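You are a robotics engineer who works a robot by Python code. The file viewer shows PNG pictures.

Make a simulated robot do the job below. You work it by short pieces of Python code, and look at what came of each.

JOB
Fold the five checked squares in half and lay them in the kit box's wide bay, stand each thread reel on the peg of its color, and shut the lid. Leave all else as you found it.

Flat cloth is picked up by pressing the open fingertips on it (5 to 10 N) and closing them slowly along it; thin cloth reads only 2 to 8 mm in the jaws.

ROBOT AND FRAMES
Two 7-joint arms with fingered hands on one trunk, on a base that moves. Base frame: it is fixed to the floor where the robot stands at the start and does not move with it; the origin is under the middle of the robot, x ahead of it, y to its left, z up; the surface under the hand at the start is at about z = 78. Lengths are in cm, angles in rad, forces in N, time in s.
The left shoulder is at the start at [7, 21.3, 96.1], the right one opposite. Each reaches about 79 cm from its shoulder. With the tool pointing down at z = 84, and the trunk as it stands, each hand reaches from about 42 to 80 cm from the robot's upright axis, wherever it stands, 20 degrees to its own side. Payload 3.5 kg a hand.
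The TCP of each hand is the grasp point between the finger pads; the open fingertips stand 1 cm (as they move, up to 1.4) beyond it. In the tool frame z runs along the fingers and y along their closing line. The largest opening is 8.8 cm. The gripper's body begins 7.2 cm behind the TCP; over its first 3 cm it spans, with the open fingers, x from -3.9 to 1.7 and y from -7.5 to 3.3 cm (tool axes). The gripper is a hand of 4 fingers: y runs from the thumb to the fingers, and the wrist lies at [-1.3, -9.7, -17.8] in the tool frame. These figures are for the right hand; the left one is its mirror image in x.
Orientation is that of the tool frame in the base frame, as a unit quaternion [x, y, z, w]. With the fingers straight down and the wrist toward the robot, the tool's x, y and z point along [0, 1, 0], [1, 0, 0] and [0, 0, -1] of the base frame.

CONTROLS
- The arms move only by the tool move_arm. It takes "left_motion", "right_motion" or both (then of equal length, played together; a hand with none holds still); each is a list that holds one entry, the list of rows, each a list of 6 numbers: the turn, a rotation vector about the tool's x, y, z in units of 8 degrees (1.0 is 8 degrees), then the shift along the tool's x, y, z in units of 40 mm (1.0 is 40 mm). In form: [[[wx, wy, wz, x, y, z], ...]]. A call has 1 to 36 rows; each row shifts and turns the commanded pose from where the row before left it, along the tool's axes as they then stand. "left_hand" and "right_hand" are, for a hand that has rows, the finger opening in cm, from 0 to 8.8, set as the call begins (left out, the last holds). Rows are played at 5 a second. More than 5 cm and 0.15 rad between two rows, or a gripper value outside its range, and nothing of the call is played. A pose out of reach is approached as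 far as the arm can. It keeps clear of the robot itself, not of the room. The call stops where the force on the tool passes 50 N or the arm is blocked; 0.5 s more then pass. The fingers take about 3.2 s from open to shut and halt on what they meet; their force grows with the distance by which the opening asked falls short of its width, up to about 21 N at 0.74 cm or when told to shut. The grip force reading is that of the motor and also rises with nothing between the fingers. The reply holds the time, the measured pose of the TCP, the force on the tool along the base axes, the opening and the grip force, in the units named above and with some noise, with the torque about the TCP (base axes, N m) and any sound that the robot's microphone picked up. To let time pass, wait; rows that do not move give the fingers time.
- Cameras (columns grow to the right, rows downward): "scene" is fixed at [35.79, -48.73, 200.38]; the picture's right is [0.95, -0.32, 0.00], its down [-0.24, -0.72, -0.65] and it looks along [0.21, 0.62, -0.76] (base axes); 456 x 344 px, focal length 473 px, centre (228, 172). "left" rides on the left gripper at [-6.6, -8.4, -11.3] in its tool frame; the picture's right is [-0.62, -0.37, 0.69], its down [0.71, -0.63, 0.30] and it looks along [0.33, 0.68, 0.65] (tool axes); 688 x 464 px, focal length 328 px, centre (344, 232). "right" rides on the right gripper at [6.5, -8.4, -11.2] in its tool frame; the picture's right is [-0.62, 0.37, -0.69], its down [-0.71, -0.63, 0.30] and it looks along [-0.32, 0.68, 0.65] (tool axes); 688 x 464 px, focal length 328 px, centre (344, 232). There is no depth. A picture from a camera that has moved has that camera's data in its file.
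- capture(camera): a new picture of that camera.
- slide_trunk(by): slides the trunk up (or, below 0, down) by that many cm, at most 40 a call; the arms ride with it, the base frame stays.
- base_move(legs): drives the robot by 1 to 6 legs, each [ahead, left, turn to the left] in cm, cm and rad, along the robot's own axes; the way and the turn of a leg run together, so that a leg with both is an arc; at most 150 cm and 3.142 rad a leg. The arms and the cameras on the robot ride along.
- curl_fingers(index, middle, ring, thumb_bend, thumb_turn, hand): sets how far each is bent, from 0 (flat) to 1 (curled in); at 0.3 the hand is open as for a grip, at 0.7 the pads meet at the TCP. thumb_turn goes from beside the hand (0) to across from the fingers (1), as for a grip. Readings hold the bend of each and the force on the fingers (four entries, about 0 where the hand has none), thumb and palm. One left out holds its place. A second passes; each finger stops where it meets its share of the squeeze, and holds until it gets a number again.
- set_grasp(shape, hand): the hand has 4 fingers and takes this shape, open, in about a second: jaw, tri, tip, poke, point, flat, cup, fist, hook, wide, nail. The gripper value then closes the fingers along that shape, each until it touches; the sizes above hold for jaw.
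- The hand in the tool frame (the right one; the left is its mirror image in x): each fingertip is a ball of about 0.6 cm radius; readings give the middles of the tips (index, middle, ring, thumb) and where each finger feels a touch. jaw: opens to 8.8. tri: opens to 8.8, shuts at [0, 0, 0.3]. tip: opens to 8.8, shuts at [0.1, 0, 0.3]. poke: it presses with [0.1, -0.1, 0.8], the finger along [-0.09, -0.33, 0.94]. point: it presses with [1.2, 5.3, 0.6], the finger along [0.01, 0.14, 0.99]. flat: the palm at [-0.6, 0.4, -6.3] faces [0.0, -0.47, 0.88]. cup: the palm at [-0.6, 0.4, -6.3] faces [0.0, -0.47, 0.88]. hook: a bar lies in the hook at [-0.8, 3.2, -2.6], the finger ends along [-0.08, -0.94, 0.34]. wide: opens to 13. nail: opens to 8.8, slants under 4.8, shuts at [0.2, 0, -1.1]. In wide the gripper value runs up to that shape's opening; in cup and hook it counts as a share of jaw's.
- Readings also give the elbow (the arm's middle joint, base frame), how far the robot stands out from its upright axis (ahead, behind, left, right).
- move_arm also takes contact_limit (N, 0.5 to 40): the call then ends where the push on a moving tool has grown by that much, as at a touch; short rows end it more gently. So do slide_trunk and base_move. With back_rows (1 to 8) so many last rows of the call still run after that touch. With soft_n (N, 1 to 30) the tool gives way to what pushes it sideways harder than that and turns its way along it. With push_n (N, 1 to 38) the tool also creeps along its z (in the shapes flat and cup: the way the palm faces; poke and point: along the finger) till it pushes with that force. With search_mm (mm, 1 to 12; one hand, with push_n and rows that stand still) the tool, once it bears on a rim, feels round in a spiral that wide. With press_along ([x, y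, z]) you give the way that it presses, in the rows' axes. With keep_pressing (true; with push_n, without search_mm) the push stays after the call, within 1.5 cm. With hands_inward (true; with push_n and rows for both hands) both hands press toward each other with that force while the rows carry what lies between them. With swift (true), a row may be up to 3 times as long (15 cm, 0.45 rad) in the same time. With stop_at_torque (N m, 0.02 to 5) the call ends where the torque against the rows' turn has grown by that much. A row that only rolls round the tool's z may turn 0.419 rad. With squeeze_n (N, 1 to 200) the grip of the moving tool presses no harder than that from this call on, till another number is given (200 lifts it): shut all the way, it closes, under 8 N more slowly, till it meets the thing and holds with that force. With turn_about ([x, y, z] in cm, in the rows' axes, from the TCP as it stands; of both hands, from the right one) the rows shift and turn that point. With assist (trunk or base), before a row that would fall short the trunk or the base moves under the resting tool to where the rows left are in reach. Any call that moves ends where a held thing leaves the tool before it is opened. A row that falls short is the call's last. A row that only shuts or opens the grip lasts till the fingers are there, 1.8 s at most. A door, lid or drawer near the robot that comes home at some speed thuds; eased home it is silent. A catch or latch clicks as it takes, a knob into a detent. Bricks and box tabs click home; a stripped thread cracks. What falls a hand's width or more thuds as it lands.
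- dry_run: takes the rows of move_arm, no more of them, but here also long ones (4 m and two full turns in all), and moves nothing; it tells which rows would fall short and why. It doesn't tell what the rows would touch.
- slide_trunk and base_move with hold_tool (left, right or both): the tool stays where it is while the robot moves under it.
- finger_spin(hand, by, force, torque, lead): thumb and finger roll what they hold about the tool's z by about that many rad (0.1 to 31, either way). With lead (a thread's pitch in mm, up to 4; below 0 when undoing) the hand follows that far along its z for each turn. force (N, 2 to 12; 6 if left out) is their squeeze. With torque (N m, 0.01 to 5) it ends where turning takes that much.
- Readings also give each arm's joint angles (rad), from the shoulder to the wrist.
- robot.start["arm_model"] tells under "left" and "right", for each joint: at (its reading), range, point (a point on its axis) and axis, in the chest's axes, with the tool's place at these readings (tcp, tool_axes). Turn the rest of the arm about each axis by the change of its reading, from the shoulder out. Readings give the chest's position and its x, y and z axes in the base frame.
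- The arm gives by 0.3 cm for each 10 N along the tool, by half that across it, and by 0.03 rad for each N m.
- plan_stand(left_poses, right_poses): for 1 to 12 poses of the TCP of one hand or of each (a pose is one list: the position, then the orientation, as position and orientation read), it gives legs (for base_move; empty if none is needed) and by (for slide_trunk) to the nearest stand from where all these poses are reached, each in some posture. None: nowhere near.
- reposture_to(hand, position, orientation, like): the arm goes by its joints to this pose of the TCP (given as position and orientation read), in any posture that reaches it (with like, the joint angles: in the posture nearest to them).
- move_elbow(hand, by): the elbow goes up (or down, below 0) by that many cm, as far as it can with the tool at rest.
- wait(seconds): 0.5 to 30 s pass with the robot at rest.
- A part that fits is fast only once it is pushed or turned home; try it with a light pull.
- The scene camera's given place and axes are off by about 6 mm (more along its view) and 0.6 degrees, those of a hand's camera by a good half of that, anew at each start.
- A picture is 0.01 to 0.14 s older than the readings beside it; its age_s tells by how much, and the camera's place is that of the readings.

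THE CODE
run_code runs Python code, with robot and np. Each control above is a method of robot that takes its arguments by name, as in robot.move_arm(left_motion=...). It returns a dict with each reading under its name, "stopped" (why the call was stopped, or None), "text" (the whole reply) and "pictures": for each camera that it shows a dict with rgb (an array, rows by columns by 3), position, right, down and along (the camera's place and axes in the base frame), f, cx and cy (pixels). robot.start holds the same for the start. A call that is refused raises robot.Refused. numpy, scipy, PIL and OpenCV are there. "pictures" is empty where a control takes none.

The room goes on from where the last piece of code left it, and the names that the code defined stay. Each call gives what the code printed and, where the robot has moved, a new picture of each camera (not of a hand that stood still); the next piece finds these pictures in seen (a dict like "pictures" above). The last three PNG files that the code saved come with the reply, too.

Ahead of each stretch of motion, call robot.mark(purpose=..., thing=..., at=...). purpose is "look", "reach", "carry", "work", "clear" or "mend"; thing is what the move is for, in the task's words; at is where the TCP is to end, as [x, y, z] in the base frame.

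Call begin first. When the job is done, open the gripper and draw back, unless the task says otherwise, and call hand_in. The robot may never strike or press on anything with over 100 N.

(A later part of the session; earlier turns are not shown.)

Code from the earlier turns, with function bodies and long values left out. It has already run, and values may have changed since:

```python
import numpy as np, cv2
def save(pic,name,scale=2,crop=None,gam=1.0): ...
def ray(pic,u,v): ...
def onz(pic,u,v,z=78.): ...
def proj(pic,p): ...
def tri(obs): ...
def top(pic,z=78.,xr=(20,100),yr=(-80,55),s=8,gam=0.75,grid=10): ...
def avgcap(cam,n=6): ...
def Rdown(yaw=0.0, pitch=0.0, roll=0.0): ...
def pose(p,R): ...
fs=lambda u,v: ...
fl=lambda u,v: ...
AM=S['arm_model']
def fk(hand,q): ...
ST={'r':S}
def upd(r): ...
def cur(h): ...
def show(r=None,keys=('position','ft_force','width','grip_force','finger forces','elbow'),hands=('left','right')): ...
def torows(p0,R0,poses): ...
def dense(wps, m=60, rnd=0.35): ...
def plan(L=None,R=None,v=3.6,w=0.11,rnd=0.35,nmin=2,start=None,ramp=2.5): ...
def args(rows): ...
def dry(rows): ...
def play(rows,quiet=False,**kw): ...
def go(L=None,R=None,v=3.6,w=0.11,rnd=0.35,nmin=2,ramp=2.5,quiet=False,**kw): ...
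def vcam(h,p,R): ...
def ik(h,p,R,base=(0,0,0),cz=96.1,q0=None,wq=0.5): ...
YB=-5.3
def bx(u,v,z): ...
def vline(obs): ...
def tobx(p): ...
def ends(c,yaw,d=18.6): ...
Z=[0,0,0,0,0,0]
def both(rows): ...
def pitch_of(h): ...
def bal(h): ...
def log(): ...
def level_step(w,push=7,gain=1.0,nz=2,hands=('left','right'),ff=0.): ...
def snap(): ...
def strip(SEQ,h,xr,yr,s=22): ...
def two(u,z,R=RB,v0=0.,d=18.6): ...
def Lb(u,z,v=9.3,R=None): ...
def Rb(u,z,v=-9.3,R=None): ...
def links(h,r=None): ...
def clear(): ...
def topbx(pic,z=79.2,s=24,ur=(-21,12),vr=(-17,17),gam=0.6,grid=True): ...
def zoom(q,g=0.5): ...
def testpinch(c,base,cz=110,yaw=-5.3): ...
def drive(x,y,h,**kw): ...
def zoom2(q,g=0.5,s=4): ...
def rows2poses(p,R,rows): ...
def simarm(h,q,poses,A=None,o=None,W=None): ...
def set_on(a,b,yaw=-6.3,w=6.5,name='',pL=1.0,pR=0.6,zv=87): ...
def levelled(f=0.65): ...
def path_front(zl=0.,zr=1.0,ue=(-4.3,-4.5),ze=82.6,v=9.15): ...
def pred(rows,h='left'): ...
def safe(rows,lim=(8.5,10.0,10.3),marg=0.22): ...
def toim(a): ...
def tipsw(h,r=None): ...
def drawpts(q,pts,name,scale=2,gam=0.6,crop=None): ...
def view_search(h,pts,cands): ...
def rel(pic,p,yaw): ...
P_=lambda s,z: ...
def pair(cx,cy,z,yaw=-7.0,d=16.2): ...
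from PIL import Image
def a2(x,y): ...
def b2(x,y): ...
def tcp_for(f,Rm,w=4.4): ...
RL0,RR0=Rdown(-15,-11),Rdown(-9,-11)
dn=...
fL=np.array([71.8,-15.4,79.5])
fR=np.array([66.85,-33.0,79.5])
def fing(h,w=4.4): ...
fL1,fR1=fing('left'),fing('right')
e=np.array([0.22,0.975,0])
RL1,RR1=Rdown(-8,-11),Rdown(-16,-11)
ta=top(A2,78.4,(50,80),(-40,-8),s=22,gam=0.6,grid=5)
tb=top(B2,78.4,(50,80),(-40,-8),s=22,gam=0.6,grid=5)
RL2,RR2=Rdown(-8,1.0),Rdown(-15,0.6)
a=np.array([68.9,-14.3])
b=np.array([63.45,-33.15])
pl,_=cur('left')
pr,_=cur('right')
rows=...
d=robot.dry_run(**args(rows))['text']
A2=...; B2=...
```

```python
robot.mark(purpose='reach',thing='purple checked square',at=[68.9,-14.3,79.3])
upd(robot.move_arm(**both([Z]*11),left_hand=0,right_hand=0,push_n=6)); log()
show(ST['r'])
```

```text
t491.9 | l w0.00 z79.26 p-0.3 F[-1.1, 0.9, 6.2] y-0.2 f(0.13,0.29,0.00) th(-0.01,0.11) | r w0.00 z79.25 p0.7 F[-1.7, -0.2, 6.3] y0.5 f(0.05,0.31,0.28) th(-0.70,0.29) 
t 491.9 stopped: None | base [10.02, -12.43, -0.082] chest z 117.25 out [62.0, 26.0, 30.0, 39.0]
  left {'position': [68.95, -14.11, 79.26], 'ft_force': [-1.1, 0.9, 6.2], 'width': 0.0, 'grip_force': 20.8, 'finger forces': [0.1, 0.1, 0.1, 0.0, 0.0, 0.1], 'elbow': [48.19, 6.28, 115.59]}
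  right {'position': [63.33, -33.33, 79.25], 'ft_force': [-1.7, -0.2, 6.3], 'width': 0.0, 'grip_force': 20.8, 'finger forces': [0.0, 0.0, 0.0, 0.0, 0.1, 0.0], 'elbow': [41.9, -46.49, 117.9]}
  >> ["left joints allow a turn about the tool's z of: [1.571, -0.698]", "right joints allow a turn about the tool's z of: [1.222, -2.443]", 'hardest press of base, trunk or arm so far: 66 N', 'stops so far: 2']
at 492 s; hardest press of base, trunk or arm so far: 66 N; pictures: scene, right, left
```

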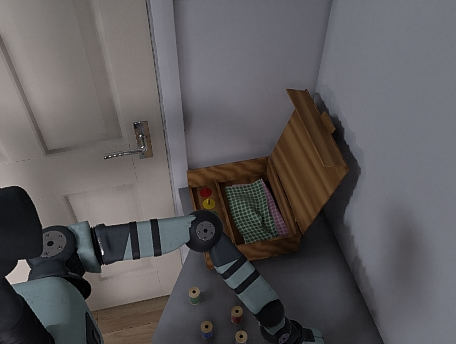

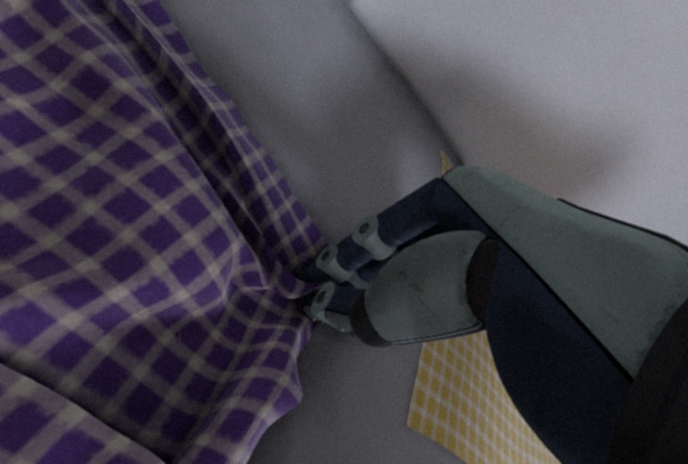

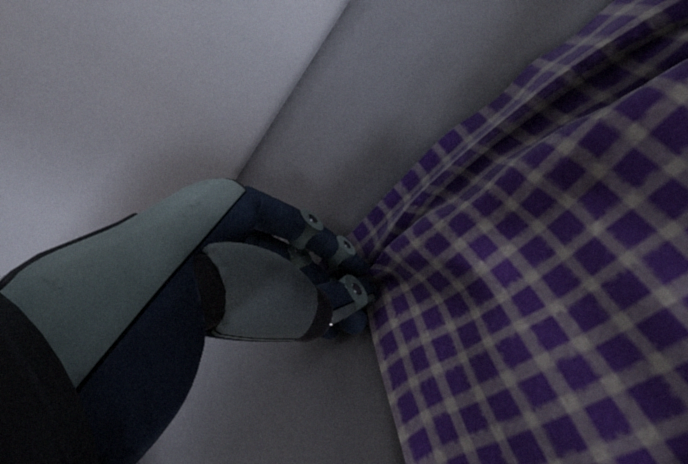

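```python
pl,Rl=cur('left'); pr,Rr=cur('right')
robot.mark(purpose='carry',thing='purple checked square',at=[69,-14,85])
r=go(L=[(pl+[0,0.1,5.5],Rl)],R=[(pr+[0,-0.1,5.5],Rr)],v=1.2)
```

```text
t 493.7 stopped: None | base [10.02, -12.43, -0.082] chest z 117.24 out [63.0, 26.0, 30.0, 40.0]
  left {'position': [69.0, -13.99, 84.46], 'ft_force': [0.2, 0.0, 0.0], 'width': 0.0, 'grip_force': 21.0, 'finger forces': [0.0, 0.0, 0.1, 0.0, 0.0, 0.0], 'elbow': [48.21, 7.4, 119.38]}
  right {'position': [63.4, -33.41, 84.6], 'ft_force': [-0.5, 0.1, 0.3], 'width': 0.0, 'grip_force': 21.2, 'finger forces': [0.1, 0.1, 0.0, 0.0, 0.0, 0.0], 'elbow': [41.09, -47.4, 121.68]}
  >> ["left joints allow a turn about the tool's z of: [1.745, -0.873]", "right joints allow a turn about the tool's z of: [1.222, -2.793]", 'hardest press of base, trunk or arm so far: 66 N', 'stops so far: 2']
at 494 s; hardest press of base, trunk or arm so far: 66 N; pictures: scene, right, left
```

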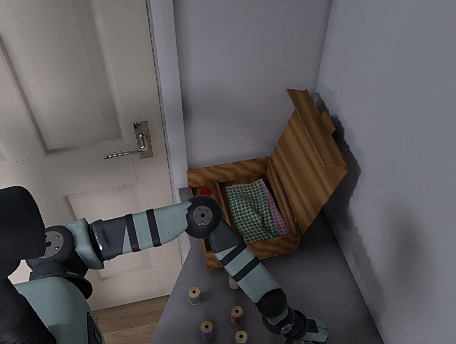

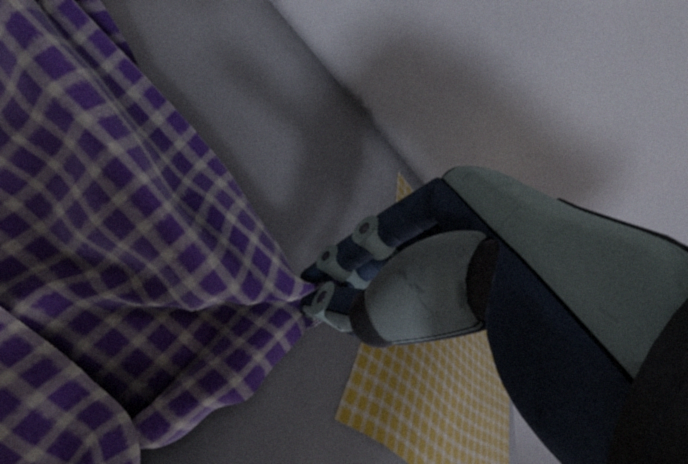

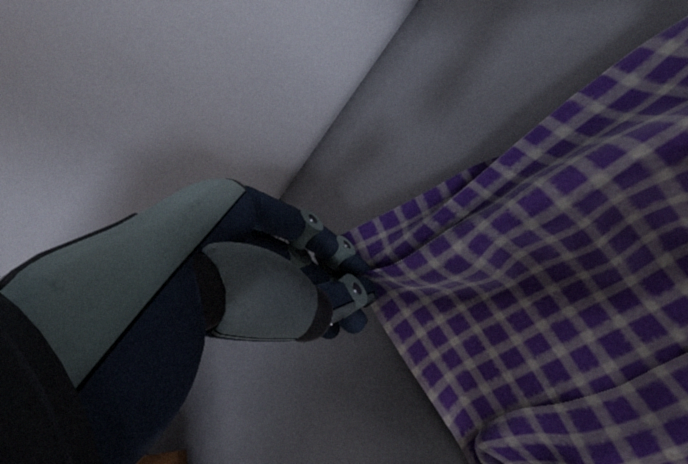

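```python
L=[];R=[]
for x,y,z,yw,d,yl,yr,p in [(64.5,-23.4,94,-13,20.8,-3,-11,4),(63,-23,106,-10,21.2,3,-5,10)]:
    a,b=pair(x,y,z,yw,d); L.append((a,Rdown(yl,p))); R.append((b,Rdown(yr,p)))
rows=plan(L=L,R=R,v=2.2)
d=robot.dry_run(**args(rows))['text']; print(d[:300])
if d.startswith('every'):
    robot.mark(purpose='carry',thing='purple checked square',at=[64.8,-12.6,106])
    r=play(rows)
```

```text
every row is in reach
left fingertips at the last pose, as now bent (base frame): [[65.9, -13.0, 105.9], [63.9, -11.8, 105.9], [64.6, -10.2, 105.9], [64.9, -12.7, 105.9]]
right fingertips at the last pose, as now bent (base frame): [[61.3, -32.8, 105.7], [61.3, -34.1, 105.6], [60.9, -35.7, 106.0], [
t 496.8 stopped: None | base [10.02, -12.43, -0.082] chest z 117.17 out [58.0, 26.0, 30.0, 45.0]
  left {'position': [64.81, -12.58, 106.02], 'ft_force': [0.3, -0.8, 0.3], 'width': 0.0, 'grip_force': 21.0, 'finger forces': [0.0, 0.0, 0.0, 0.2, 0.1, 0.0], 'elbow': [42.2, 8.09, 135.2]}
  right {'position': [61.26, -33.47, 105.98], 'ft_force': [-0.2, 0.7, 1.0], 'width': 0.0, 'grip_force': 20.7, 'finger forces': [0.2, 0.1, 0.0, 0.1, 0.0, 0.0], 'elbow': [32.91, -52.21, 132.39]}
  >> ["left joints allow a turn about the tool's z of: [3.84, -0.873]", "right joints allow a turn about the tool's z of: [1.047, -3.84]", 'hardest press of base, trunk or arm so far: 66 N', 'stops so far: 2']
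at 497 s; hardest press of base, trunk or arm so far: 66 N; pictures: scene, right, left
```

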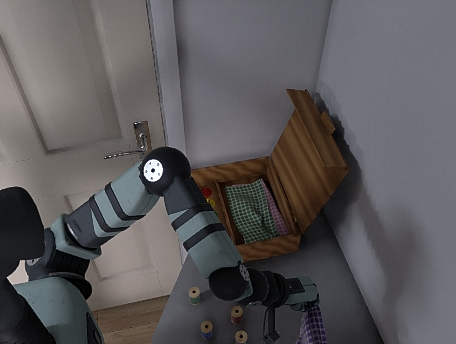

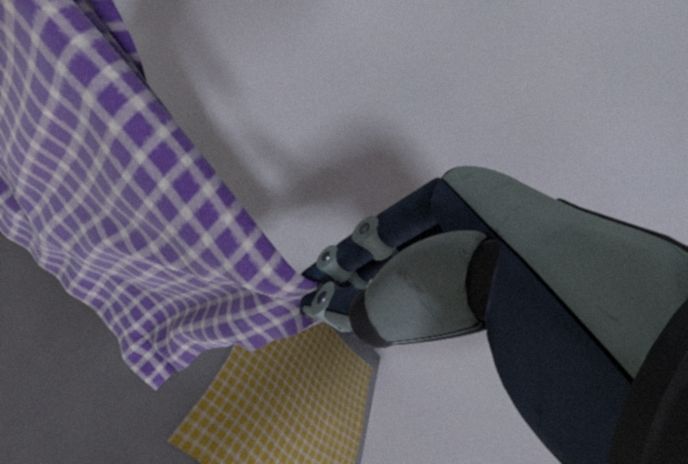

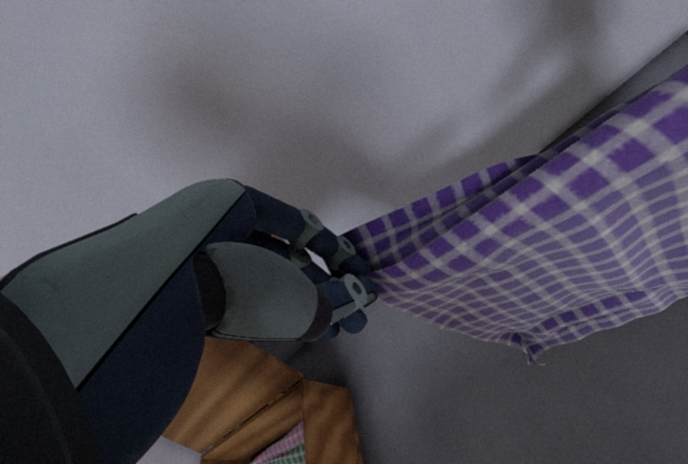

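```python
A=avgcap('left',4); B=avgcap('right',4); S=avgcap('scene',3)
save(A,'a.png',3,(340,60,688,420),0.7); save(B,'b.png',2.6,(0,0,360,420),0.7)
# view in the hanging plane
import cv2
def sheet(pic,pl,pr,s=20,gam=0.7,off=0):
    c=(pl+pr)/2; e=(pr-pl); e[2]=0; e/=np.linalg.norm(e); n=np.array([-e[1],e[0],0])
    ss=np.arange(-16,16,1/s); zz=np.arange(c[2]+3,c[2]-28,-1/s)
    P=c[None,None,:]+off*n+ss[None,:,None]*e[None,None,:]; P=np.repeat(P,len(zz),0); P[...,2]=zz[:,None]
    d=P-np.array(pic['position']); w=d@np.array(pic['along'])
    u=(pic['cx']+pic['f']*(d@np.array(pic['right']))/w).astype('f4'); v=(pic['cy']+pic['f']*(d@np.array(pic['down']))/w).astype('f4')
    im=cv2.remap(np.asarray(pic['rgb']).astype('uint8'),u,v,cv2.INTER_CUBIC)
    im=(255*(im/255.)**gam).astype('uint8')
    for k in range(0,30,5):
        y=int((3+k)*s); cv2.line(im,(0,y),(im.shape[1],y),(0,255,255),1); cv2.putText(im,str(-k),(2,y-2),0,0.45,(255,255,0))
    for k in (-12.5,0,12.5):
        x=int((16+k)*s); cv2.line(im,(x,0),(x,im.shape[0]),(0,255,255),1)
    return im
pl,_=cur('left');pr,_=cur('right')
Image.fromarray(np.hstack([sheet(A,pl,pr),sheet(B,pl,pr)])).save('t.png')
```

```text
at 498 s; hardest press of base, trunk or arm so far: 66 N; pictures: a.png, b.png, t.png
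```

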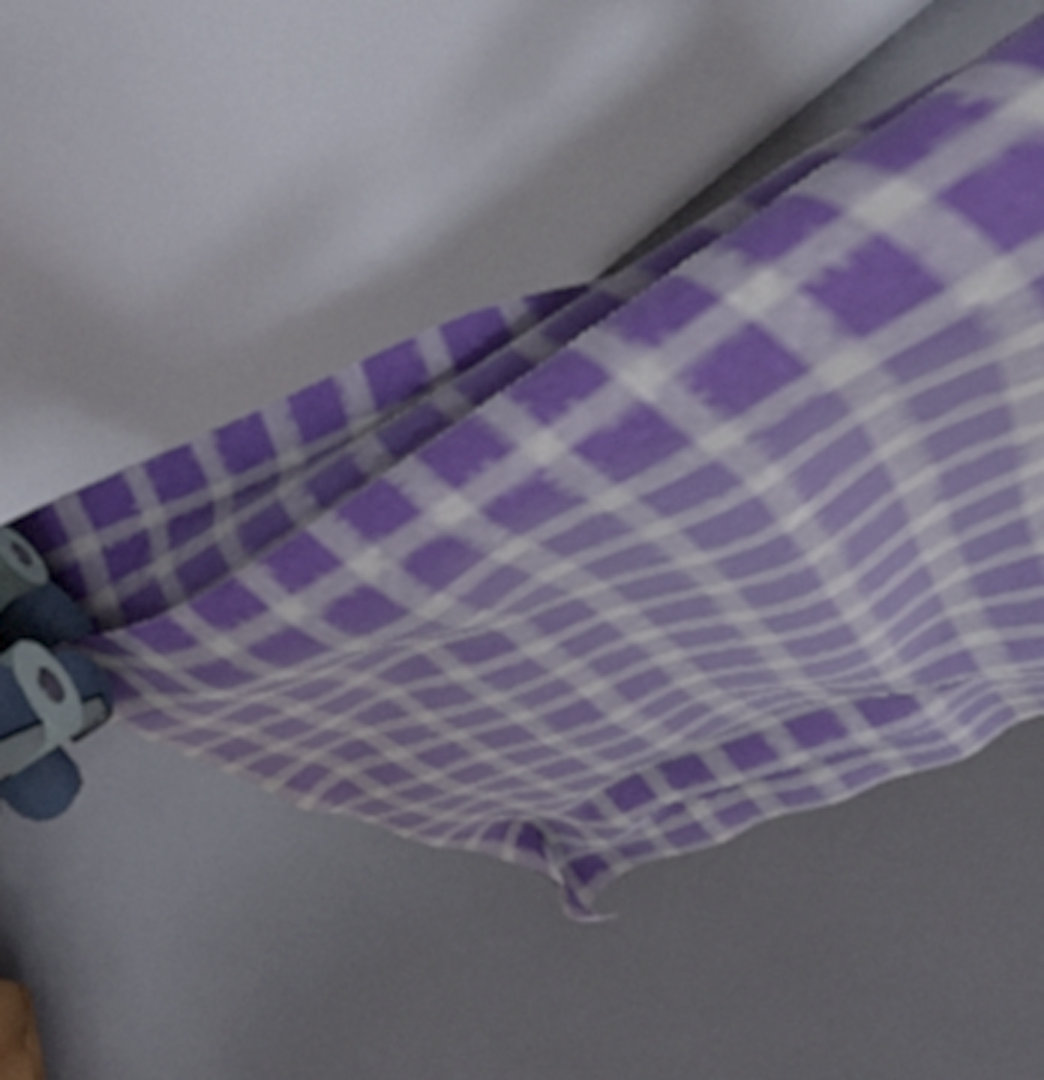

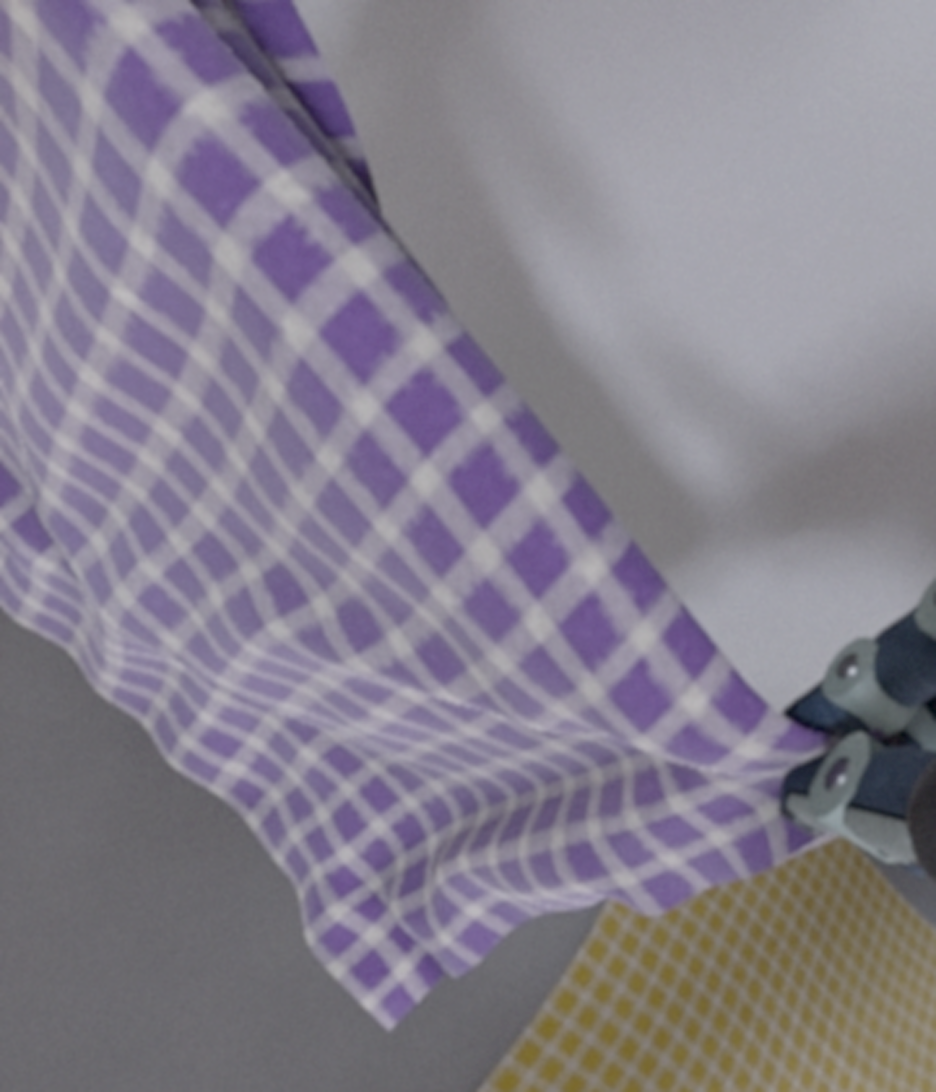

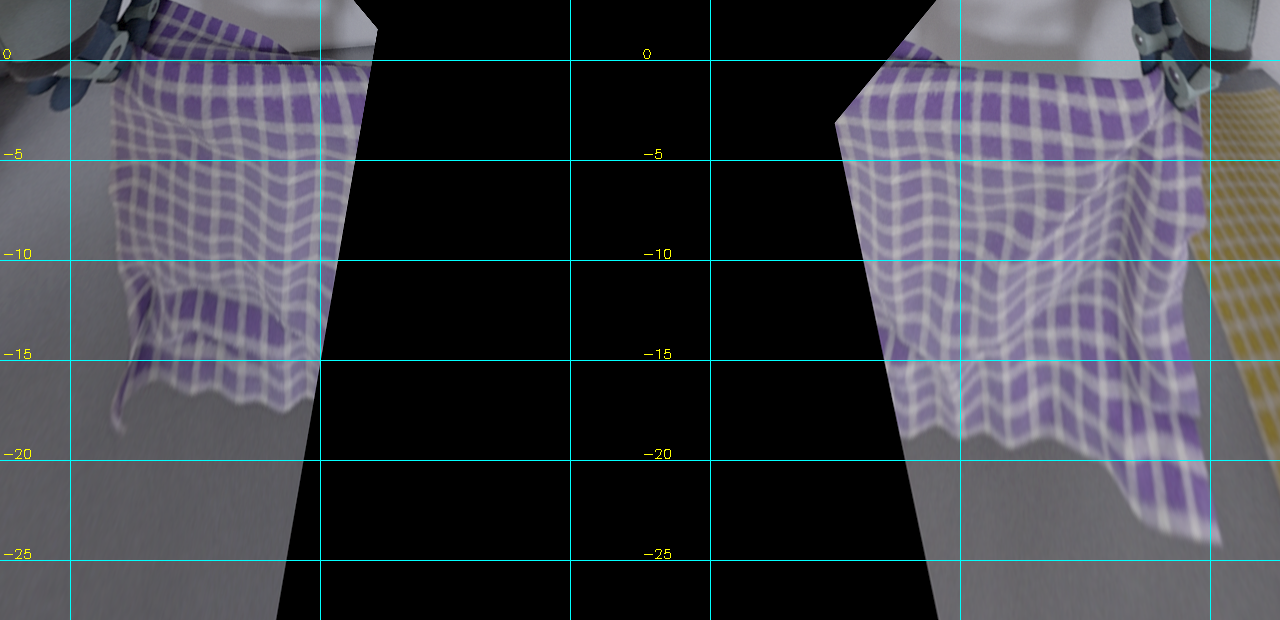

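```python
from scipy.spatial.transform import Rotation as Rot
def basenow():
    r=ST['r']; return [k for k in r if 'base' in k]
print(basenow())
```

```text
['hardest press of base, trunk or arm so far']
at 498 s; hardest press of base, trunk or arm so far: 66 N; pictures: none, as the robot has not moved
```

```python
BOXST=(12.,9.,0.)
def rz(a): return Rot.from_euler('z',a).as_matrix()
def to_now(pose,st=BOXST):
    X,Y,H=ST['r']['robot x, y, heading']; M=rz(H-st[2]); p,Rm=pose
    return (np.array([X,Y,0])+M@(np.array(p)-[st[0],st[1],0]), M@Rm)
def to_st(p,st=BOXST):
    X,Y,H=ST['r']['robot x, y, heading']; M=rz(st[2]-H)
    return np.array([st[0],st[1],0])+M@(np.array(p)-[X,Y,0])
def pred_st(rows,h='left',every=3):
    o=simarm(h,ST['r'][h+'_joint angles'],rows2poses(*cur(h),rows[h]))
    rg=np.array(AM[h]['range'])
    for k,(q,p) in enumerate(o):
        if k%every==0 or k==len(o)-1:
            m=np.minimum(q-rg[:,0],rg[:,1]-q)
            print(k,[round(float(tobx(to_st(p[i]))[1]),1) for i in (3,4,5)],'elbow',np.round(to_st(p[3]),0),'marg %.2f j%d'%(m.min(),m.argmin()+1))
HL=lambda u,z,p=20,v=10.6,yw=15:(bx(u,v,z),Rdown(YB+yw,p))
HR=lambda u,z,p=20,v=-10.6,yw=6:(bx(u,v,z),Rdown(YB+yw,p))
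path=[(3,110,20),(6,104,20),(5.5,101,20),(3,97.5,20),(-6,88,15),(1.5,86,25),(0.5,82.6,15)]
rows=plan(L=[to_now(HL(*a)) for a in path],R=[to_now(HR(*a)) for a in path],v=3.6)
print(len(rows['left'])); print(robot.dry_run(**args({k:v[:36] for k,v in rows.items()}))['text'][:900])
pred_st(rows); pred_st(rows,'right',6)
```

```text
21
every row is in reach
left fingertips at the last pose, as now bent (base frame): [[75.1, 14.9, 82.5], [73.0, 16.1, 82.3], [73.6, 17.6, 82.4], [74.0, 15.1, 82.5]]
right fingertips at the last pose, as now bent (base frame): [[70.5, -4.9, 82.4], [70.5, -6.2, 82.3], [70.1, -7.8, 82.6], [69.7, -5.6, 82.2]]
0 [-1.5, -20.5, -19.4] elbow [ 43.  33. 135.] marg 0.26 j5
3 [5.6, -11.7, -10.9] elbow [ 41.  40. 135.] marg 0.36 j5
6 [12.2, -1.2, -1.1] elbow [ 38.  47. 133.] marg 0.53 j5
9 [15.6, 8.1, 7.9] elbow [ 37.  50. 130.] marg 0.70 j1
12 [16.5, 9.1, 7.9] elbow [ 38.  51. 126.] marg 0.86 j4
15 [19.1, 10.5, 8.1] elbow [ 36.  54. 123.] marg 0.65 j4
18 [16.1, 10.2, 7.9] elbow [ 41.  50. 119.] marg 0.93 j4
20 [15.6, 10.1, 8.2] elbow [ 41.  50. 118.] marg 0.98 j4
0 [-62.4, -42.1, -41.3] elbow [ 39. -28. 132.] marg 0.35 j5
6 [-44.0, -23.2, -22.6] elbow [ 44. -10. 133.] marg 0.32 j5
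12 [-36.7, -16.0, -13.4] elbow [ 47.  -3. 119.] marg 0.17 j2
18 [-36.0, -16.3, -13.4] elbow [ 46.  -2. 112.] marg 0.14 j2
20 [-35.9, -16.5, -13.3] elbow [ 46.  -2. 110.] marg 0.14 j2
at 498 s; hardest press of base, trunk or arm so far: 66 N; pictures: scene
```

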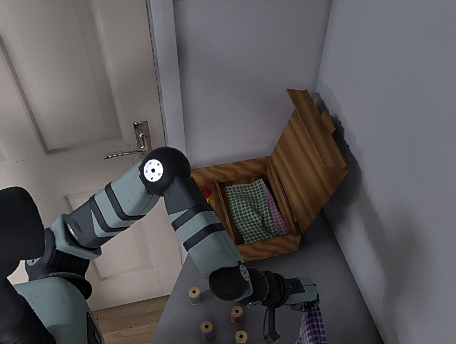

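```python
rows=plan(L=[to_now(HL(3,110.5))],R=[to_now(HR(3,110.5))],v=2.6)
d=robot.dry_run(**args(rows))['text']; print(d[:200])
robot.mark(purpose='carry',thing='purple checked square',at=[float(x) for x in bx(3,10.6,110.5)])
if d.startswith('every'): r=play(rows)
print(ST['r']['left_joint angles'],AM['left']['range'])
```

```text
every row is in reach
left fingertips at the last pose, as now bent (base frame): [[77.5, 14.6, 110.6], [75.5, 15.7, 110.2], [76.0, 17.3, 110.3], [76.5, 14.8, 110.4]]
right fingertips at the last pose
t 501.9 stopped: None | base [10.02, -12.43, -0.082] chest z 117.23 out [66.0, 26.0, 50.0, 28.0]
  left {'position': [76.29, 14.97, 110.49], 'ft_force': [0.5, -0.5, 0.2], 'width': 0.0, 'grip_force': 20.8, 'finger forces': [0.1, 0.0, 0.0, 0.1, 0.0, 0.1], 'elbow': [36.6, 27.3, 131.2]}
  right {'position': [72.6, -5.88, 110.55], 'ft_force': [-0.3, 0.9, 1.4], 'width': 0.0, 'grip_force': 21.2, 'finger forces': [0.1, 0.1, 0.1, 0.1, 0.0, 0.0], 'elbow': [39.3, -24.69, 131.3]}
  >> ["left joints allow a turn about the tool's z of: [1.92, -1.571]", "right joints allow a turn about the tool's z of: [0.0, -1.745]", 'hardest press of base, trunk or arm so far: 66 N', 'stops so far: 2']
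[2.374, 0.834, 0.794, 1.656, 0.771, 0.293, -0.668] [[-1.15192, 2.96706], [-0.40143, 2.56563], [-2.56563, 2.56563], [0.03491, 2.51327], [-1.46608, 1.46608], [-2.00713, 2.00713], [-3.00197, 3.00197]]
at 502 s; hardest press of base, trunk or arm so far: 66 N; pictures: scene, right, left
```

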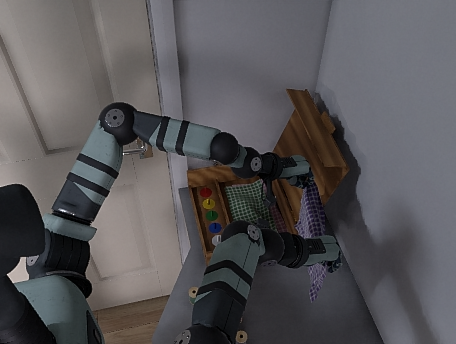

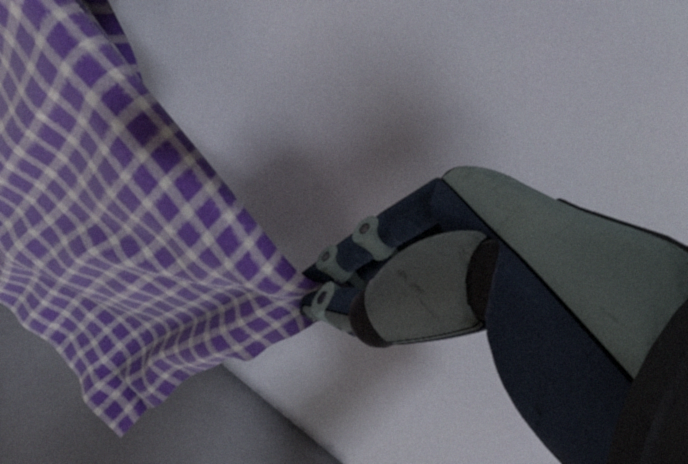

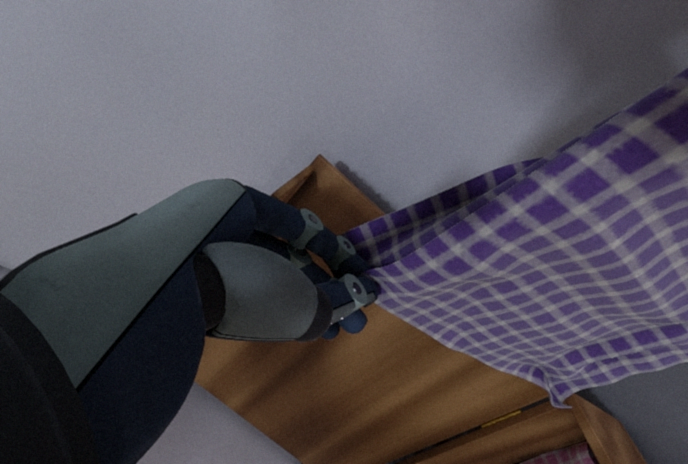

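```python
def swivel(h,q,dang):
    # null-space motion, returns q after changing elbow swivel
    q=np.array(q,float); t0,R0,_,_=fk(h,q); n=int(abs(dang)/0.02)+1
    for i in range(n):
        t,Rr,pts,ax=fk(h,q); J=np.vstack([np.cross(ax,t-pts).T/30,ax.T])
        nv=np.linalg.svd(J)[2][-1]
        _,_,p2,_=fk(h,q+1e-3*nv); sgn=1 if h=='left' else -1
        if (p2[3]-pts[3])[1]*sgn>0: nv=-nv     # + = inboard
        q=q+nv*dang/n
        for it in range(2):
            t,Rr,pts,ax=fk(h,q); J=np.vstack([np.cross(ax,t-pts).T/30,ax.T]); e=np.r_[(t0-t)/30,Rot.from_matrix(R0@Rr.T).as_rotvec()]
            q=q+np.linalg.pinv(J)@e
    return q
rows=plan(L=[to_now(HL(*a)) for a in path[1:]],R=[to_now(HR(*a)) for a in path[1:]],v=2)
r=ST['r']; Ach=np.array(r['chest axes']).T; och=np.array(r['chest position']); rg=np.array(AM['left']['range'])
for da in (0,0.3,0.5,0.7,0.9,1.1):
    q=swivel('left',r['left_joint angles'],da); e=fk('left',q)[2][3]@Ach.T+och
    o=simarm('left',q,rows2poses(*cur('left'),rows['left']))
    v=np.array([[tobx(to_st(p[i]))[1] for i in (3,4,5)] for qq,p in o]); Q=np.array([qq for qq,p in o]); m=np.minimum(Q-rg[:,0],rg[:,1]-Q).min(0)
    print(da,'elbow',e.round(1),'q',q.round(2),'maxv',v.max(0).round(1),'marg %.2f j%d'%(m.min(),m.argmin()+1))
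```

```text
0 elbow [ 36.8  27.4 131.2] q [ 2.37  0.83  0.79  1.66  0.77  0.29 -0.67] maxv [19.3 10.7  8.2] marg 0.61 j1
0.3 elbow [ 36.4  25.7 133.7] q [ 2.48  0.74  0.58  1.67  0.65  0.24 -0.57] maxv [17.6 10.4  8.2] marg 0.51 j1
0.5 elbow [ 36.1  24.3 135.3] q [ 2.53  0.67  0.45  1.68  0.56  0.21 -0.51] maxv [16.2 10.1  8.2] marg 0.46 j1
0.7 elbow [ 36.   22.5 136.9] q [ 2.57  0.59  0.33  1.69  0.46  0.18 -0.43] maxv [14.6  9.8  8.2] marg 0.42 j1
0.9 elbow [ 35.9  20.5 138.2] q [ 2.6   0.5   0.21  1.7   0.36  0.15 -0.36] maxv [12.7  9.6  8.2] marg 0.39 j1
1.1 elbow [ 35.9  18.3 139.3] q [ 2.62  0.4   0.09  1.7   0.25  0.13 -0.28] maxv [10.6  9.3  8.2] marg 0.37 j1
at 502 s; hardest press of base, trunk or arm so far: 66 N; pictures: none, as the robot has not moved
```

```python
for da in (1.2,1.3,1.4,1.5,1.6,1.8):
    q=swivel('left',r['left_joint angles'],da); e=fk('left',q)[2][3]@Ach.T+och
    o=simarm('left',q,rows2poses(*cur('left'),rows['left']))
    v=np.array([[tobx(to_st(p[i]))[1] for i in (3,4,5)] for qq,p in o]); Q=np.array([qq for qq,p in o]); m=np.minimum(Q-rg[:,0],rg[:,1]-Q).min(0)
    print(da,'elbow',e.round(1),'q',q.round(2),'maxv',v.max(0).round(1),'marg %.2f j%d'%(m.min(),m.argmin()+1))
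r=upd(robot.move_elbow(hand='left',by=9.3)); show(r,keys=('position','elbow','joint angles'))
rows=plan(L=[to_now(HL(*a)) for a in path[1:]],R=[to_now(HR(*a)) for a in path[1:]],v=2)
pred_st(rows)
```

```text
1.2 elbow [ 36.   17.1 139.8] q [ 2.62  0.36  0.04  1.71  0.2   0.13 -0.24] maxv [9.5 9.1 8.2] marg 0.37 j1
1.3 elbow [ 36.1  15.9 140.1] q [ 2.62  0.31 -0.02  1.71  0.14  0.12 -0.2 ] maxv [8.4 8.9 8.2] marg 0.37 j1
1.4 elbow [ 36.2  14.7 140.4] q [ 2.62  0.26 -0.07  1.71  0.08  0.12 -0.16] maxv [7.2 8.8 8.2] marg 0.37 j1
1.5 elbow [ 36.4  13.5 140.6] q [ 2.61  0.21 -0.12  1.71  0.03  0.12 -0.12] maxv [6.1 8.6 8.2] marg 0.38 j1
1.6 elbow [ 36.5  12.2 140.7] q [ 2.6   0.16 -0.18  1.71 -0.03  0.12 -0.08] maxv [4.8 8.4 8.2] marg 0.38 j1
1.8 elbow [ 37.    9.7 140.6] q [ 2.58  0.07 -0.28  1.71 -0.14  0.12  0.  ] maxv [2.5 8.1 8.2] marg 0.41 j1
t 503.5 stopped: None | base [10.02, -12.43, -0.082] chest z 117.19 out [66.0, 26.0, 38.0, 28.0]
  left {'position': [76.36, 15.01, 110.45], 'elbow': [35.81, 16.89, 139.81], 'joint angles': [2.618, 0.351, 0.03, 1.705, 0.185, 0.131, -0.236]}
  right {'position': [72.6, -5.84, 110.55], 'elbow': [39.31, -24.6, 131.22], 'joint angles': [2.157, -0.314, 1.126, 1.058, 1.096, 0.194, -0.168]}
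  >> ['hardest press of base, trunk or arm so far: 66 N', 'stops so far: 2']
0 [5.7, 6.8, 8.0] elbow [ 36.  40. 139.] marg 0.37 j1
3 [5.7, 6.9, 7.9] elbow [ 39.  40. 137.] marg 0.53 j1
6 [6.3, 7.2, 7.9] elbow [ 41.  41. 134.] marg 0.64 j1
9 [7.5, 7.9, 7.9] elbow [ 42.  42. 133.] marg 0.68 j1
12 [8.7, 8.6, 8.1] elbow [ 42.  43. 132.] marg 0.66 j4
15 [9.1, 9.0, 7.9] elbow [ 44.  43. 128.] marg 0.71 j4
18 [8.1, 8.5, 7.9] elbow [ 46.  42. 124.] marg 0.81 j2
20 [7.9, 8.6, 8.2] elbow [ 46.  42. 123.] marg 0.81 j2
at 504 s; hardest press of base, trunk or arm so far: 66 N; pictures: scene
```

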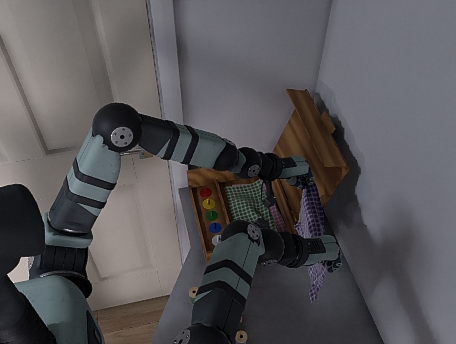

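```python
r=upd(robot.move_elbow(hand='left',by=1.0)); show(r,keys=('position','elbow','joint angles'),hands=('left',))
rows=plan(L=[to_now(HL(*a)) for a in path[1:]],R=[to_now(HR(*a)) for a in path[1:]],v=2)
pred_st(rows,every=5)
# lowest corner of the sheet from the scene and right cameras
B=avgcap('right',2); S=avgcap('scene',2); A=avgcap('left',2)
print('corner B',tri([(B,121,436),(S,311,303)]))
```

```text
t 504.8 stopped: None | base [10.02, -12.43, -0.082] chest z 117.12 out [66.0, 26.0, 37.0, 28.0]
  left {'position': [76.27, 15.0, 110.44], 'elbow': [35.99, 14.5, 140.41], 'joint angles': [2.62, 0.258, -0.075, 1.71, 0.079, 0.124, -0.159]}
  >> ['hardest press of base, trunk or arm so far: 66 N', 'stops so far: 2']
0 [3.5, 6.7, 8.0] elbow [ 36.  38. 140.] marg 0.37 j1
5 [3.9, 6.9, 7.9] elbow [ 41.  38. 135.] marg 0.62 j1
10 [5.7, 7.8, 8.0] elbow [ 42.  40. 133.] marg 0.69 j1
15 [7.0, 8.6, 7.9] elbow [ 44.  41. 128.] marg 0.71 j4
20 [6.2, 8.3, 8.2] elbow [ 46.  40. 124.] marg 0.74 j2
corner B (array([71.46, -6.86, 91.37]), array([0.11, 0.11]))
at 505 s; hardest press of base, trunk or arm so far: 66 N; pictures: scene
```

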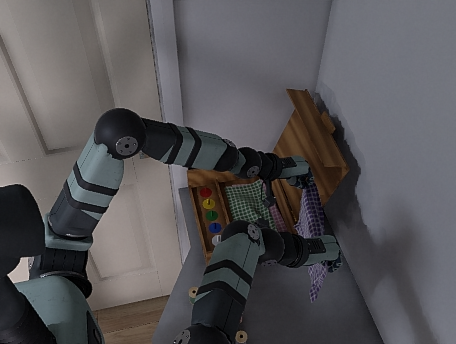

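```python
r=drive(*BOXST)
print(tobx(cur('left')[0]),tobx(cur('right')[0]),tobx(r['left_elbow']))
```

```text
t 508.1 stopped: None | base [11.86, 8.97, -0.013] chest z 117.14 out [66.0, 26.0, 37.0, 28.0]
  left {'position': [76.14, 41.64, 110.42], 'ft_force': [0.5, -0.8, 0.1], 'width': 0.0, 'elbow': [36.0, 38.02, 140.38]}
  right {'position': [74.1, 20.53, 110.48], 'ft_force': [-0.7, 1.7, 1.7], 'width': 0.0, 'elbow': [43.61, -1.59, 129.69]}
  >> ['hardest press of base, trunk or arm so far: 66 N', 'stops so far: 2']
[ 3.2 10.6] [  3.1 -10.6] [-36.5   3.3]
at 508 s; hardest press of base, trunk or arm so far: 66 N; pictures: scene, right, left
```

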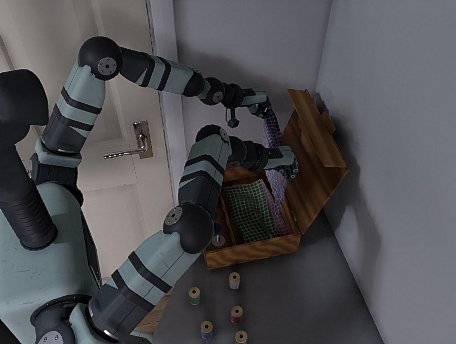

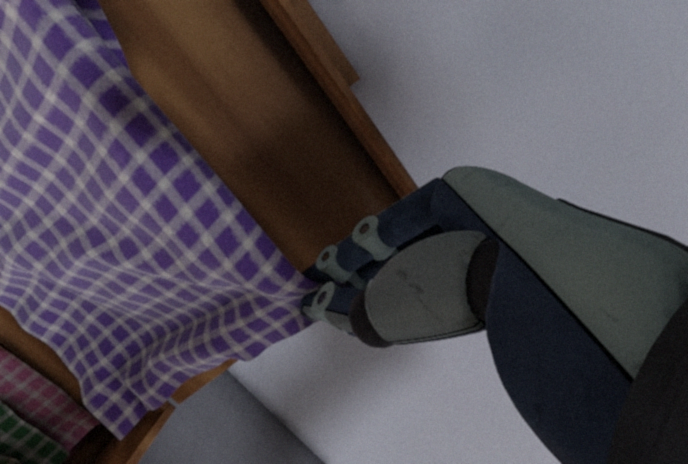

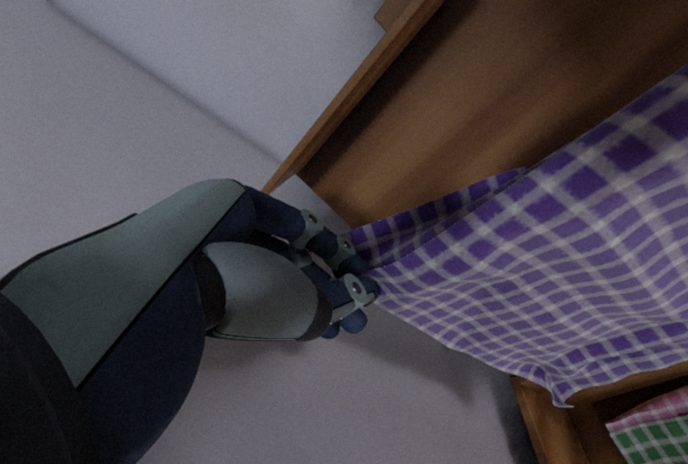

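```python
path=[(6.3,105,20),(7,101.5,20),(6,99.8,20),(2.5,97.8,20),(-1.5,94.2,18)]
rows=plan(L=[HL(*a) for a in path],R=[HR(*a) for a in path],v=1.6)
if safe(rows):
    robot.mark(purpose='work',thing='purple checked square',at=[float(x) for x in bx(-1.5,10.6,94.2)])
    r=play(rows)
    save(avgcap('scene',3),'s.png',5,(190,130,330,280),0.7)
```

```text
pred max v [6.1 8.  8. ] end q [ 2.31  0.33 -0.1   1.86 -0.04  0.54 -0.22] least margin 0.37 at j1
t 512.4 stopped: None | base [11.86, 8.97, -0.013] chest z 117.19 out [62.0, 26.0, 37.0, 28.0]
  left {'position': [71.48, 42.05, 94.18], 'ft_force': [0.5, -0.6, 0.3], 'width': 0.0, 'grip_force': 20.8, 'finger forces': [0.0, 0.0, 0.1, 0.1, 0.0, 0.0], 'elbow': [41.71, 39.98, 133.91]}
  right {'position': [69.52, 20.98, 94.16], 'ft_force': [-0.3, 0.6, 1.6], 'width': 0.0, 'grip_force': 21.0, 'finger forces': [0.0, 0.1, 0.1, 0.0, 0.0, 0.0], 'elbow': [46.01, -1.3, 122.0]}
  >> ["left joints allow a turn about the tool's z of: [4.014, -4.363]", "right joints allow a turn about the tool's z of: [0.349, -2.269]", 'hardest press of base, trunk or arm so far: 66 N', 'stops so far: 2']
at 513 s; hardest press of base, trunk or arm so far: 66 N; pictures: scene, right, left, s.png
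```

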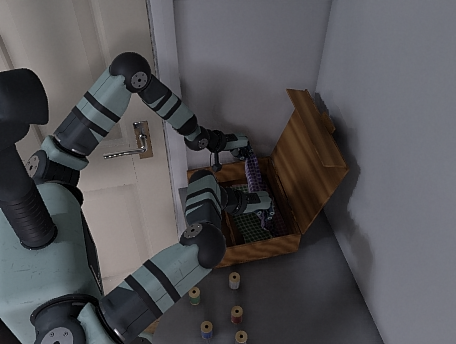

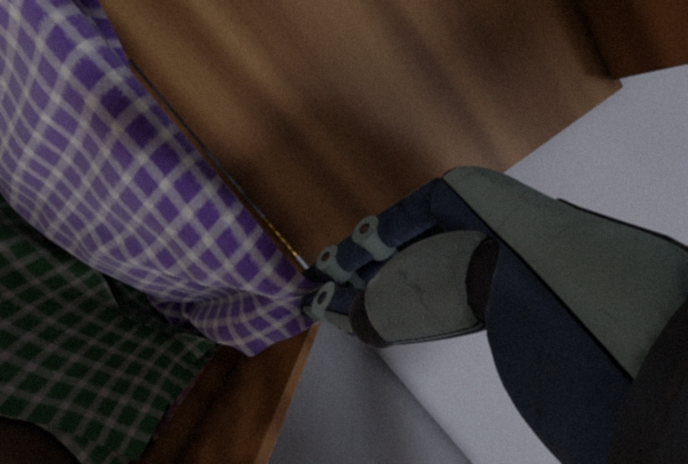

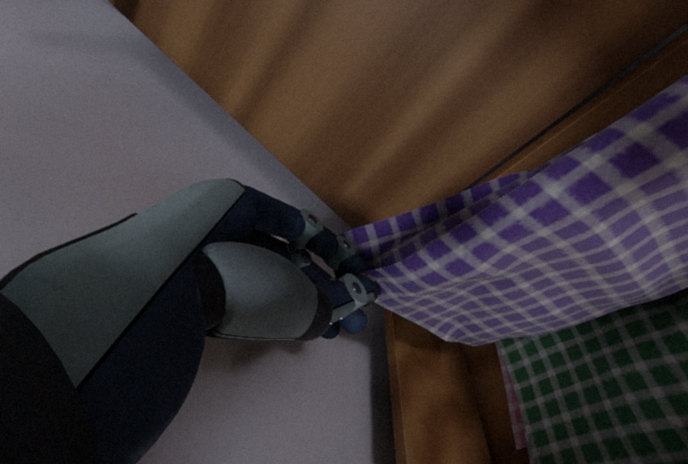

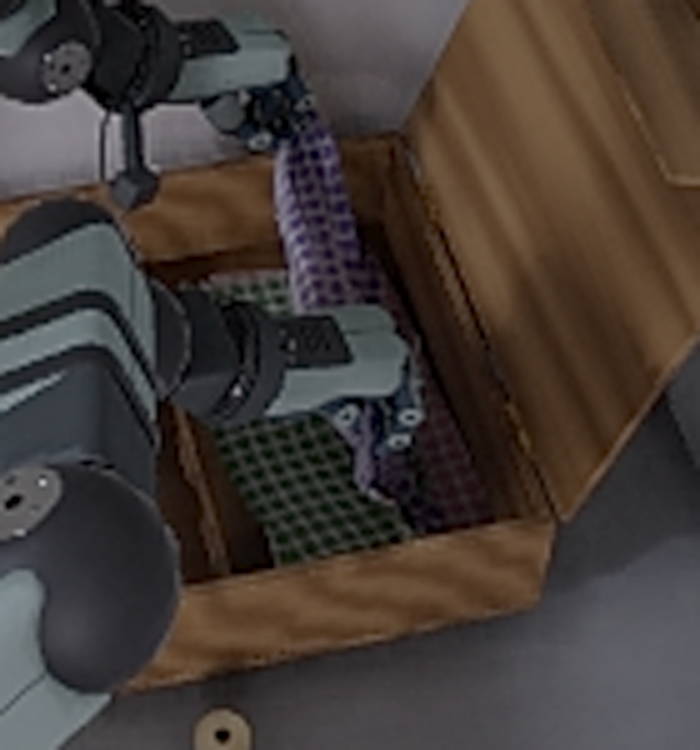

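```python
path=[(-4.8,90.0,18)]
rows=plan(L=[HL(*a) for a in path],R=[HR(*a) for a in path],v=1.3)
if safe(rows):
    r=play(rows,quiet=True)
    S=avgcap('scene',4); save(S,'s.png',6,(200,150,320,270),0.55)
    save(avgcap('left',3),'a.png',1.5,None,0.6); save(avgcap('right',3),'b.png',1.5,None,0.6)
```

```text
pred max v [7.2 8.8 8. ] end q [ 2.22  0.37 -0.14  1.94 -0.13  0.7  -0.29] least margin 0.58 at j4
at 516 s; hardest press of base, trunk or arm so far: 66 N; pictures: scene, right, left, s.png, a.png, b.png
```

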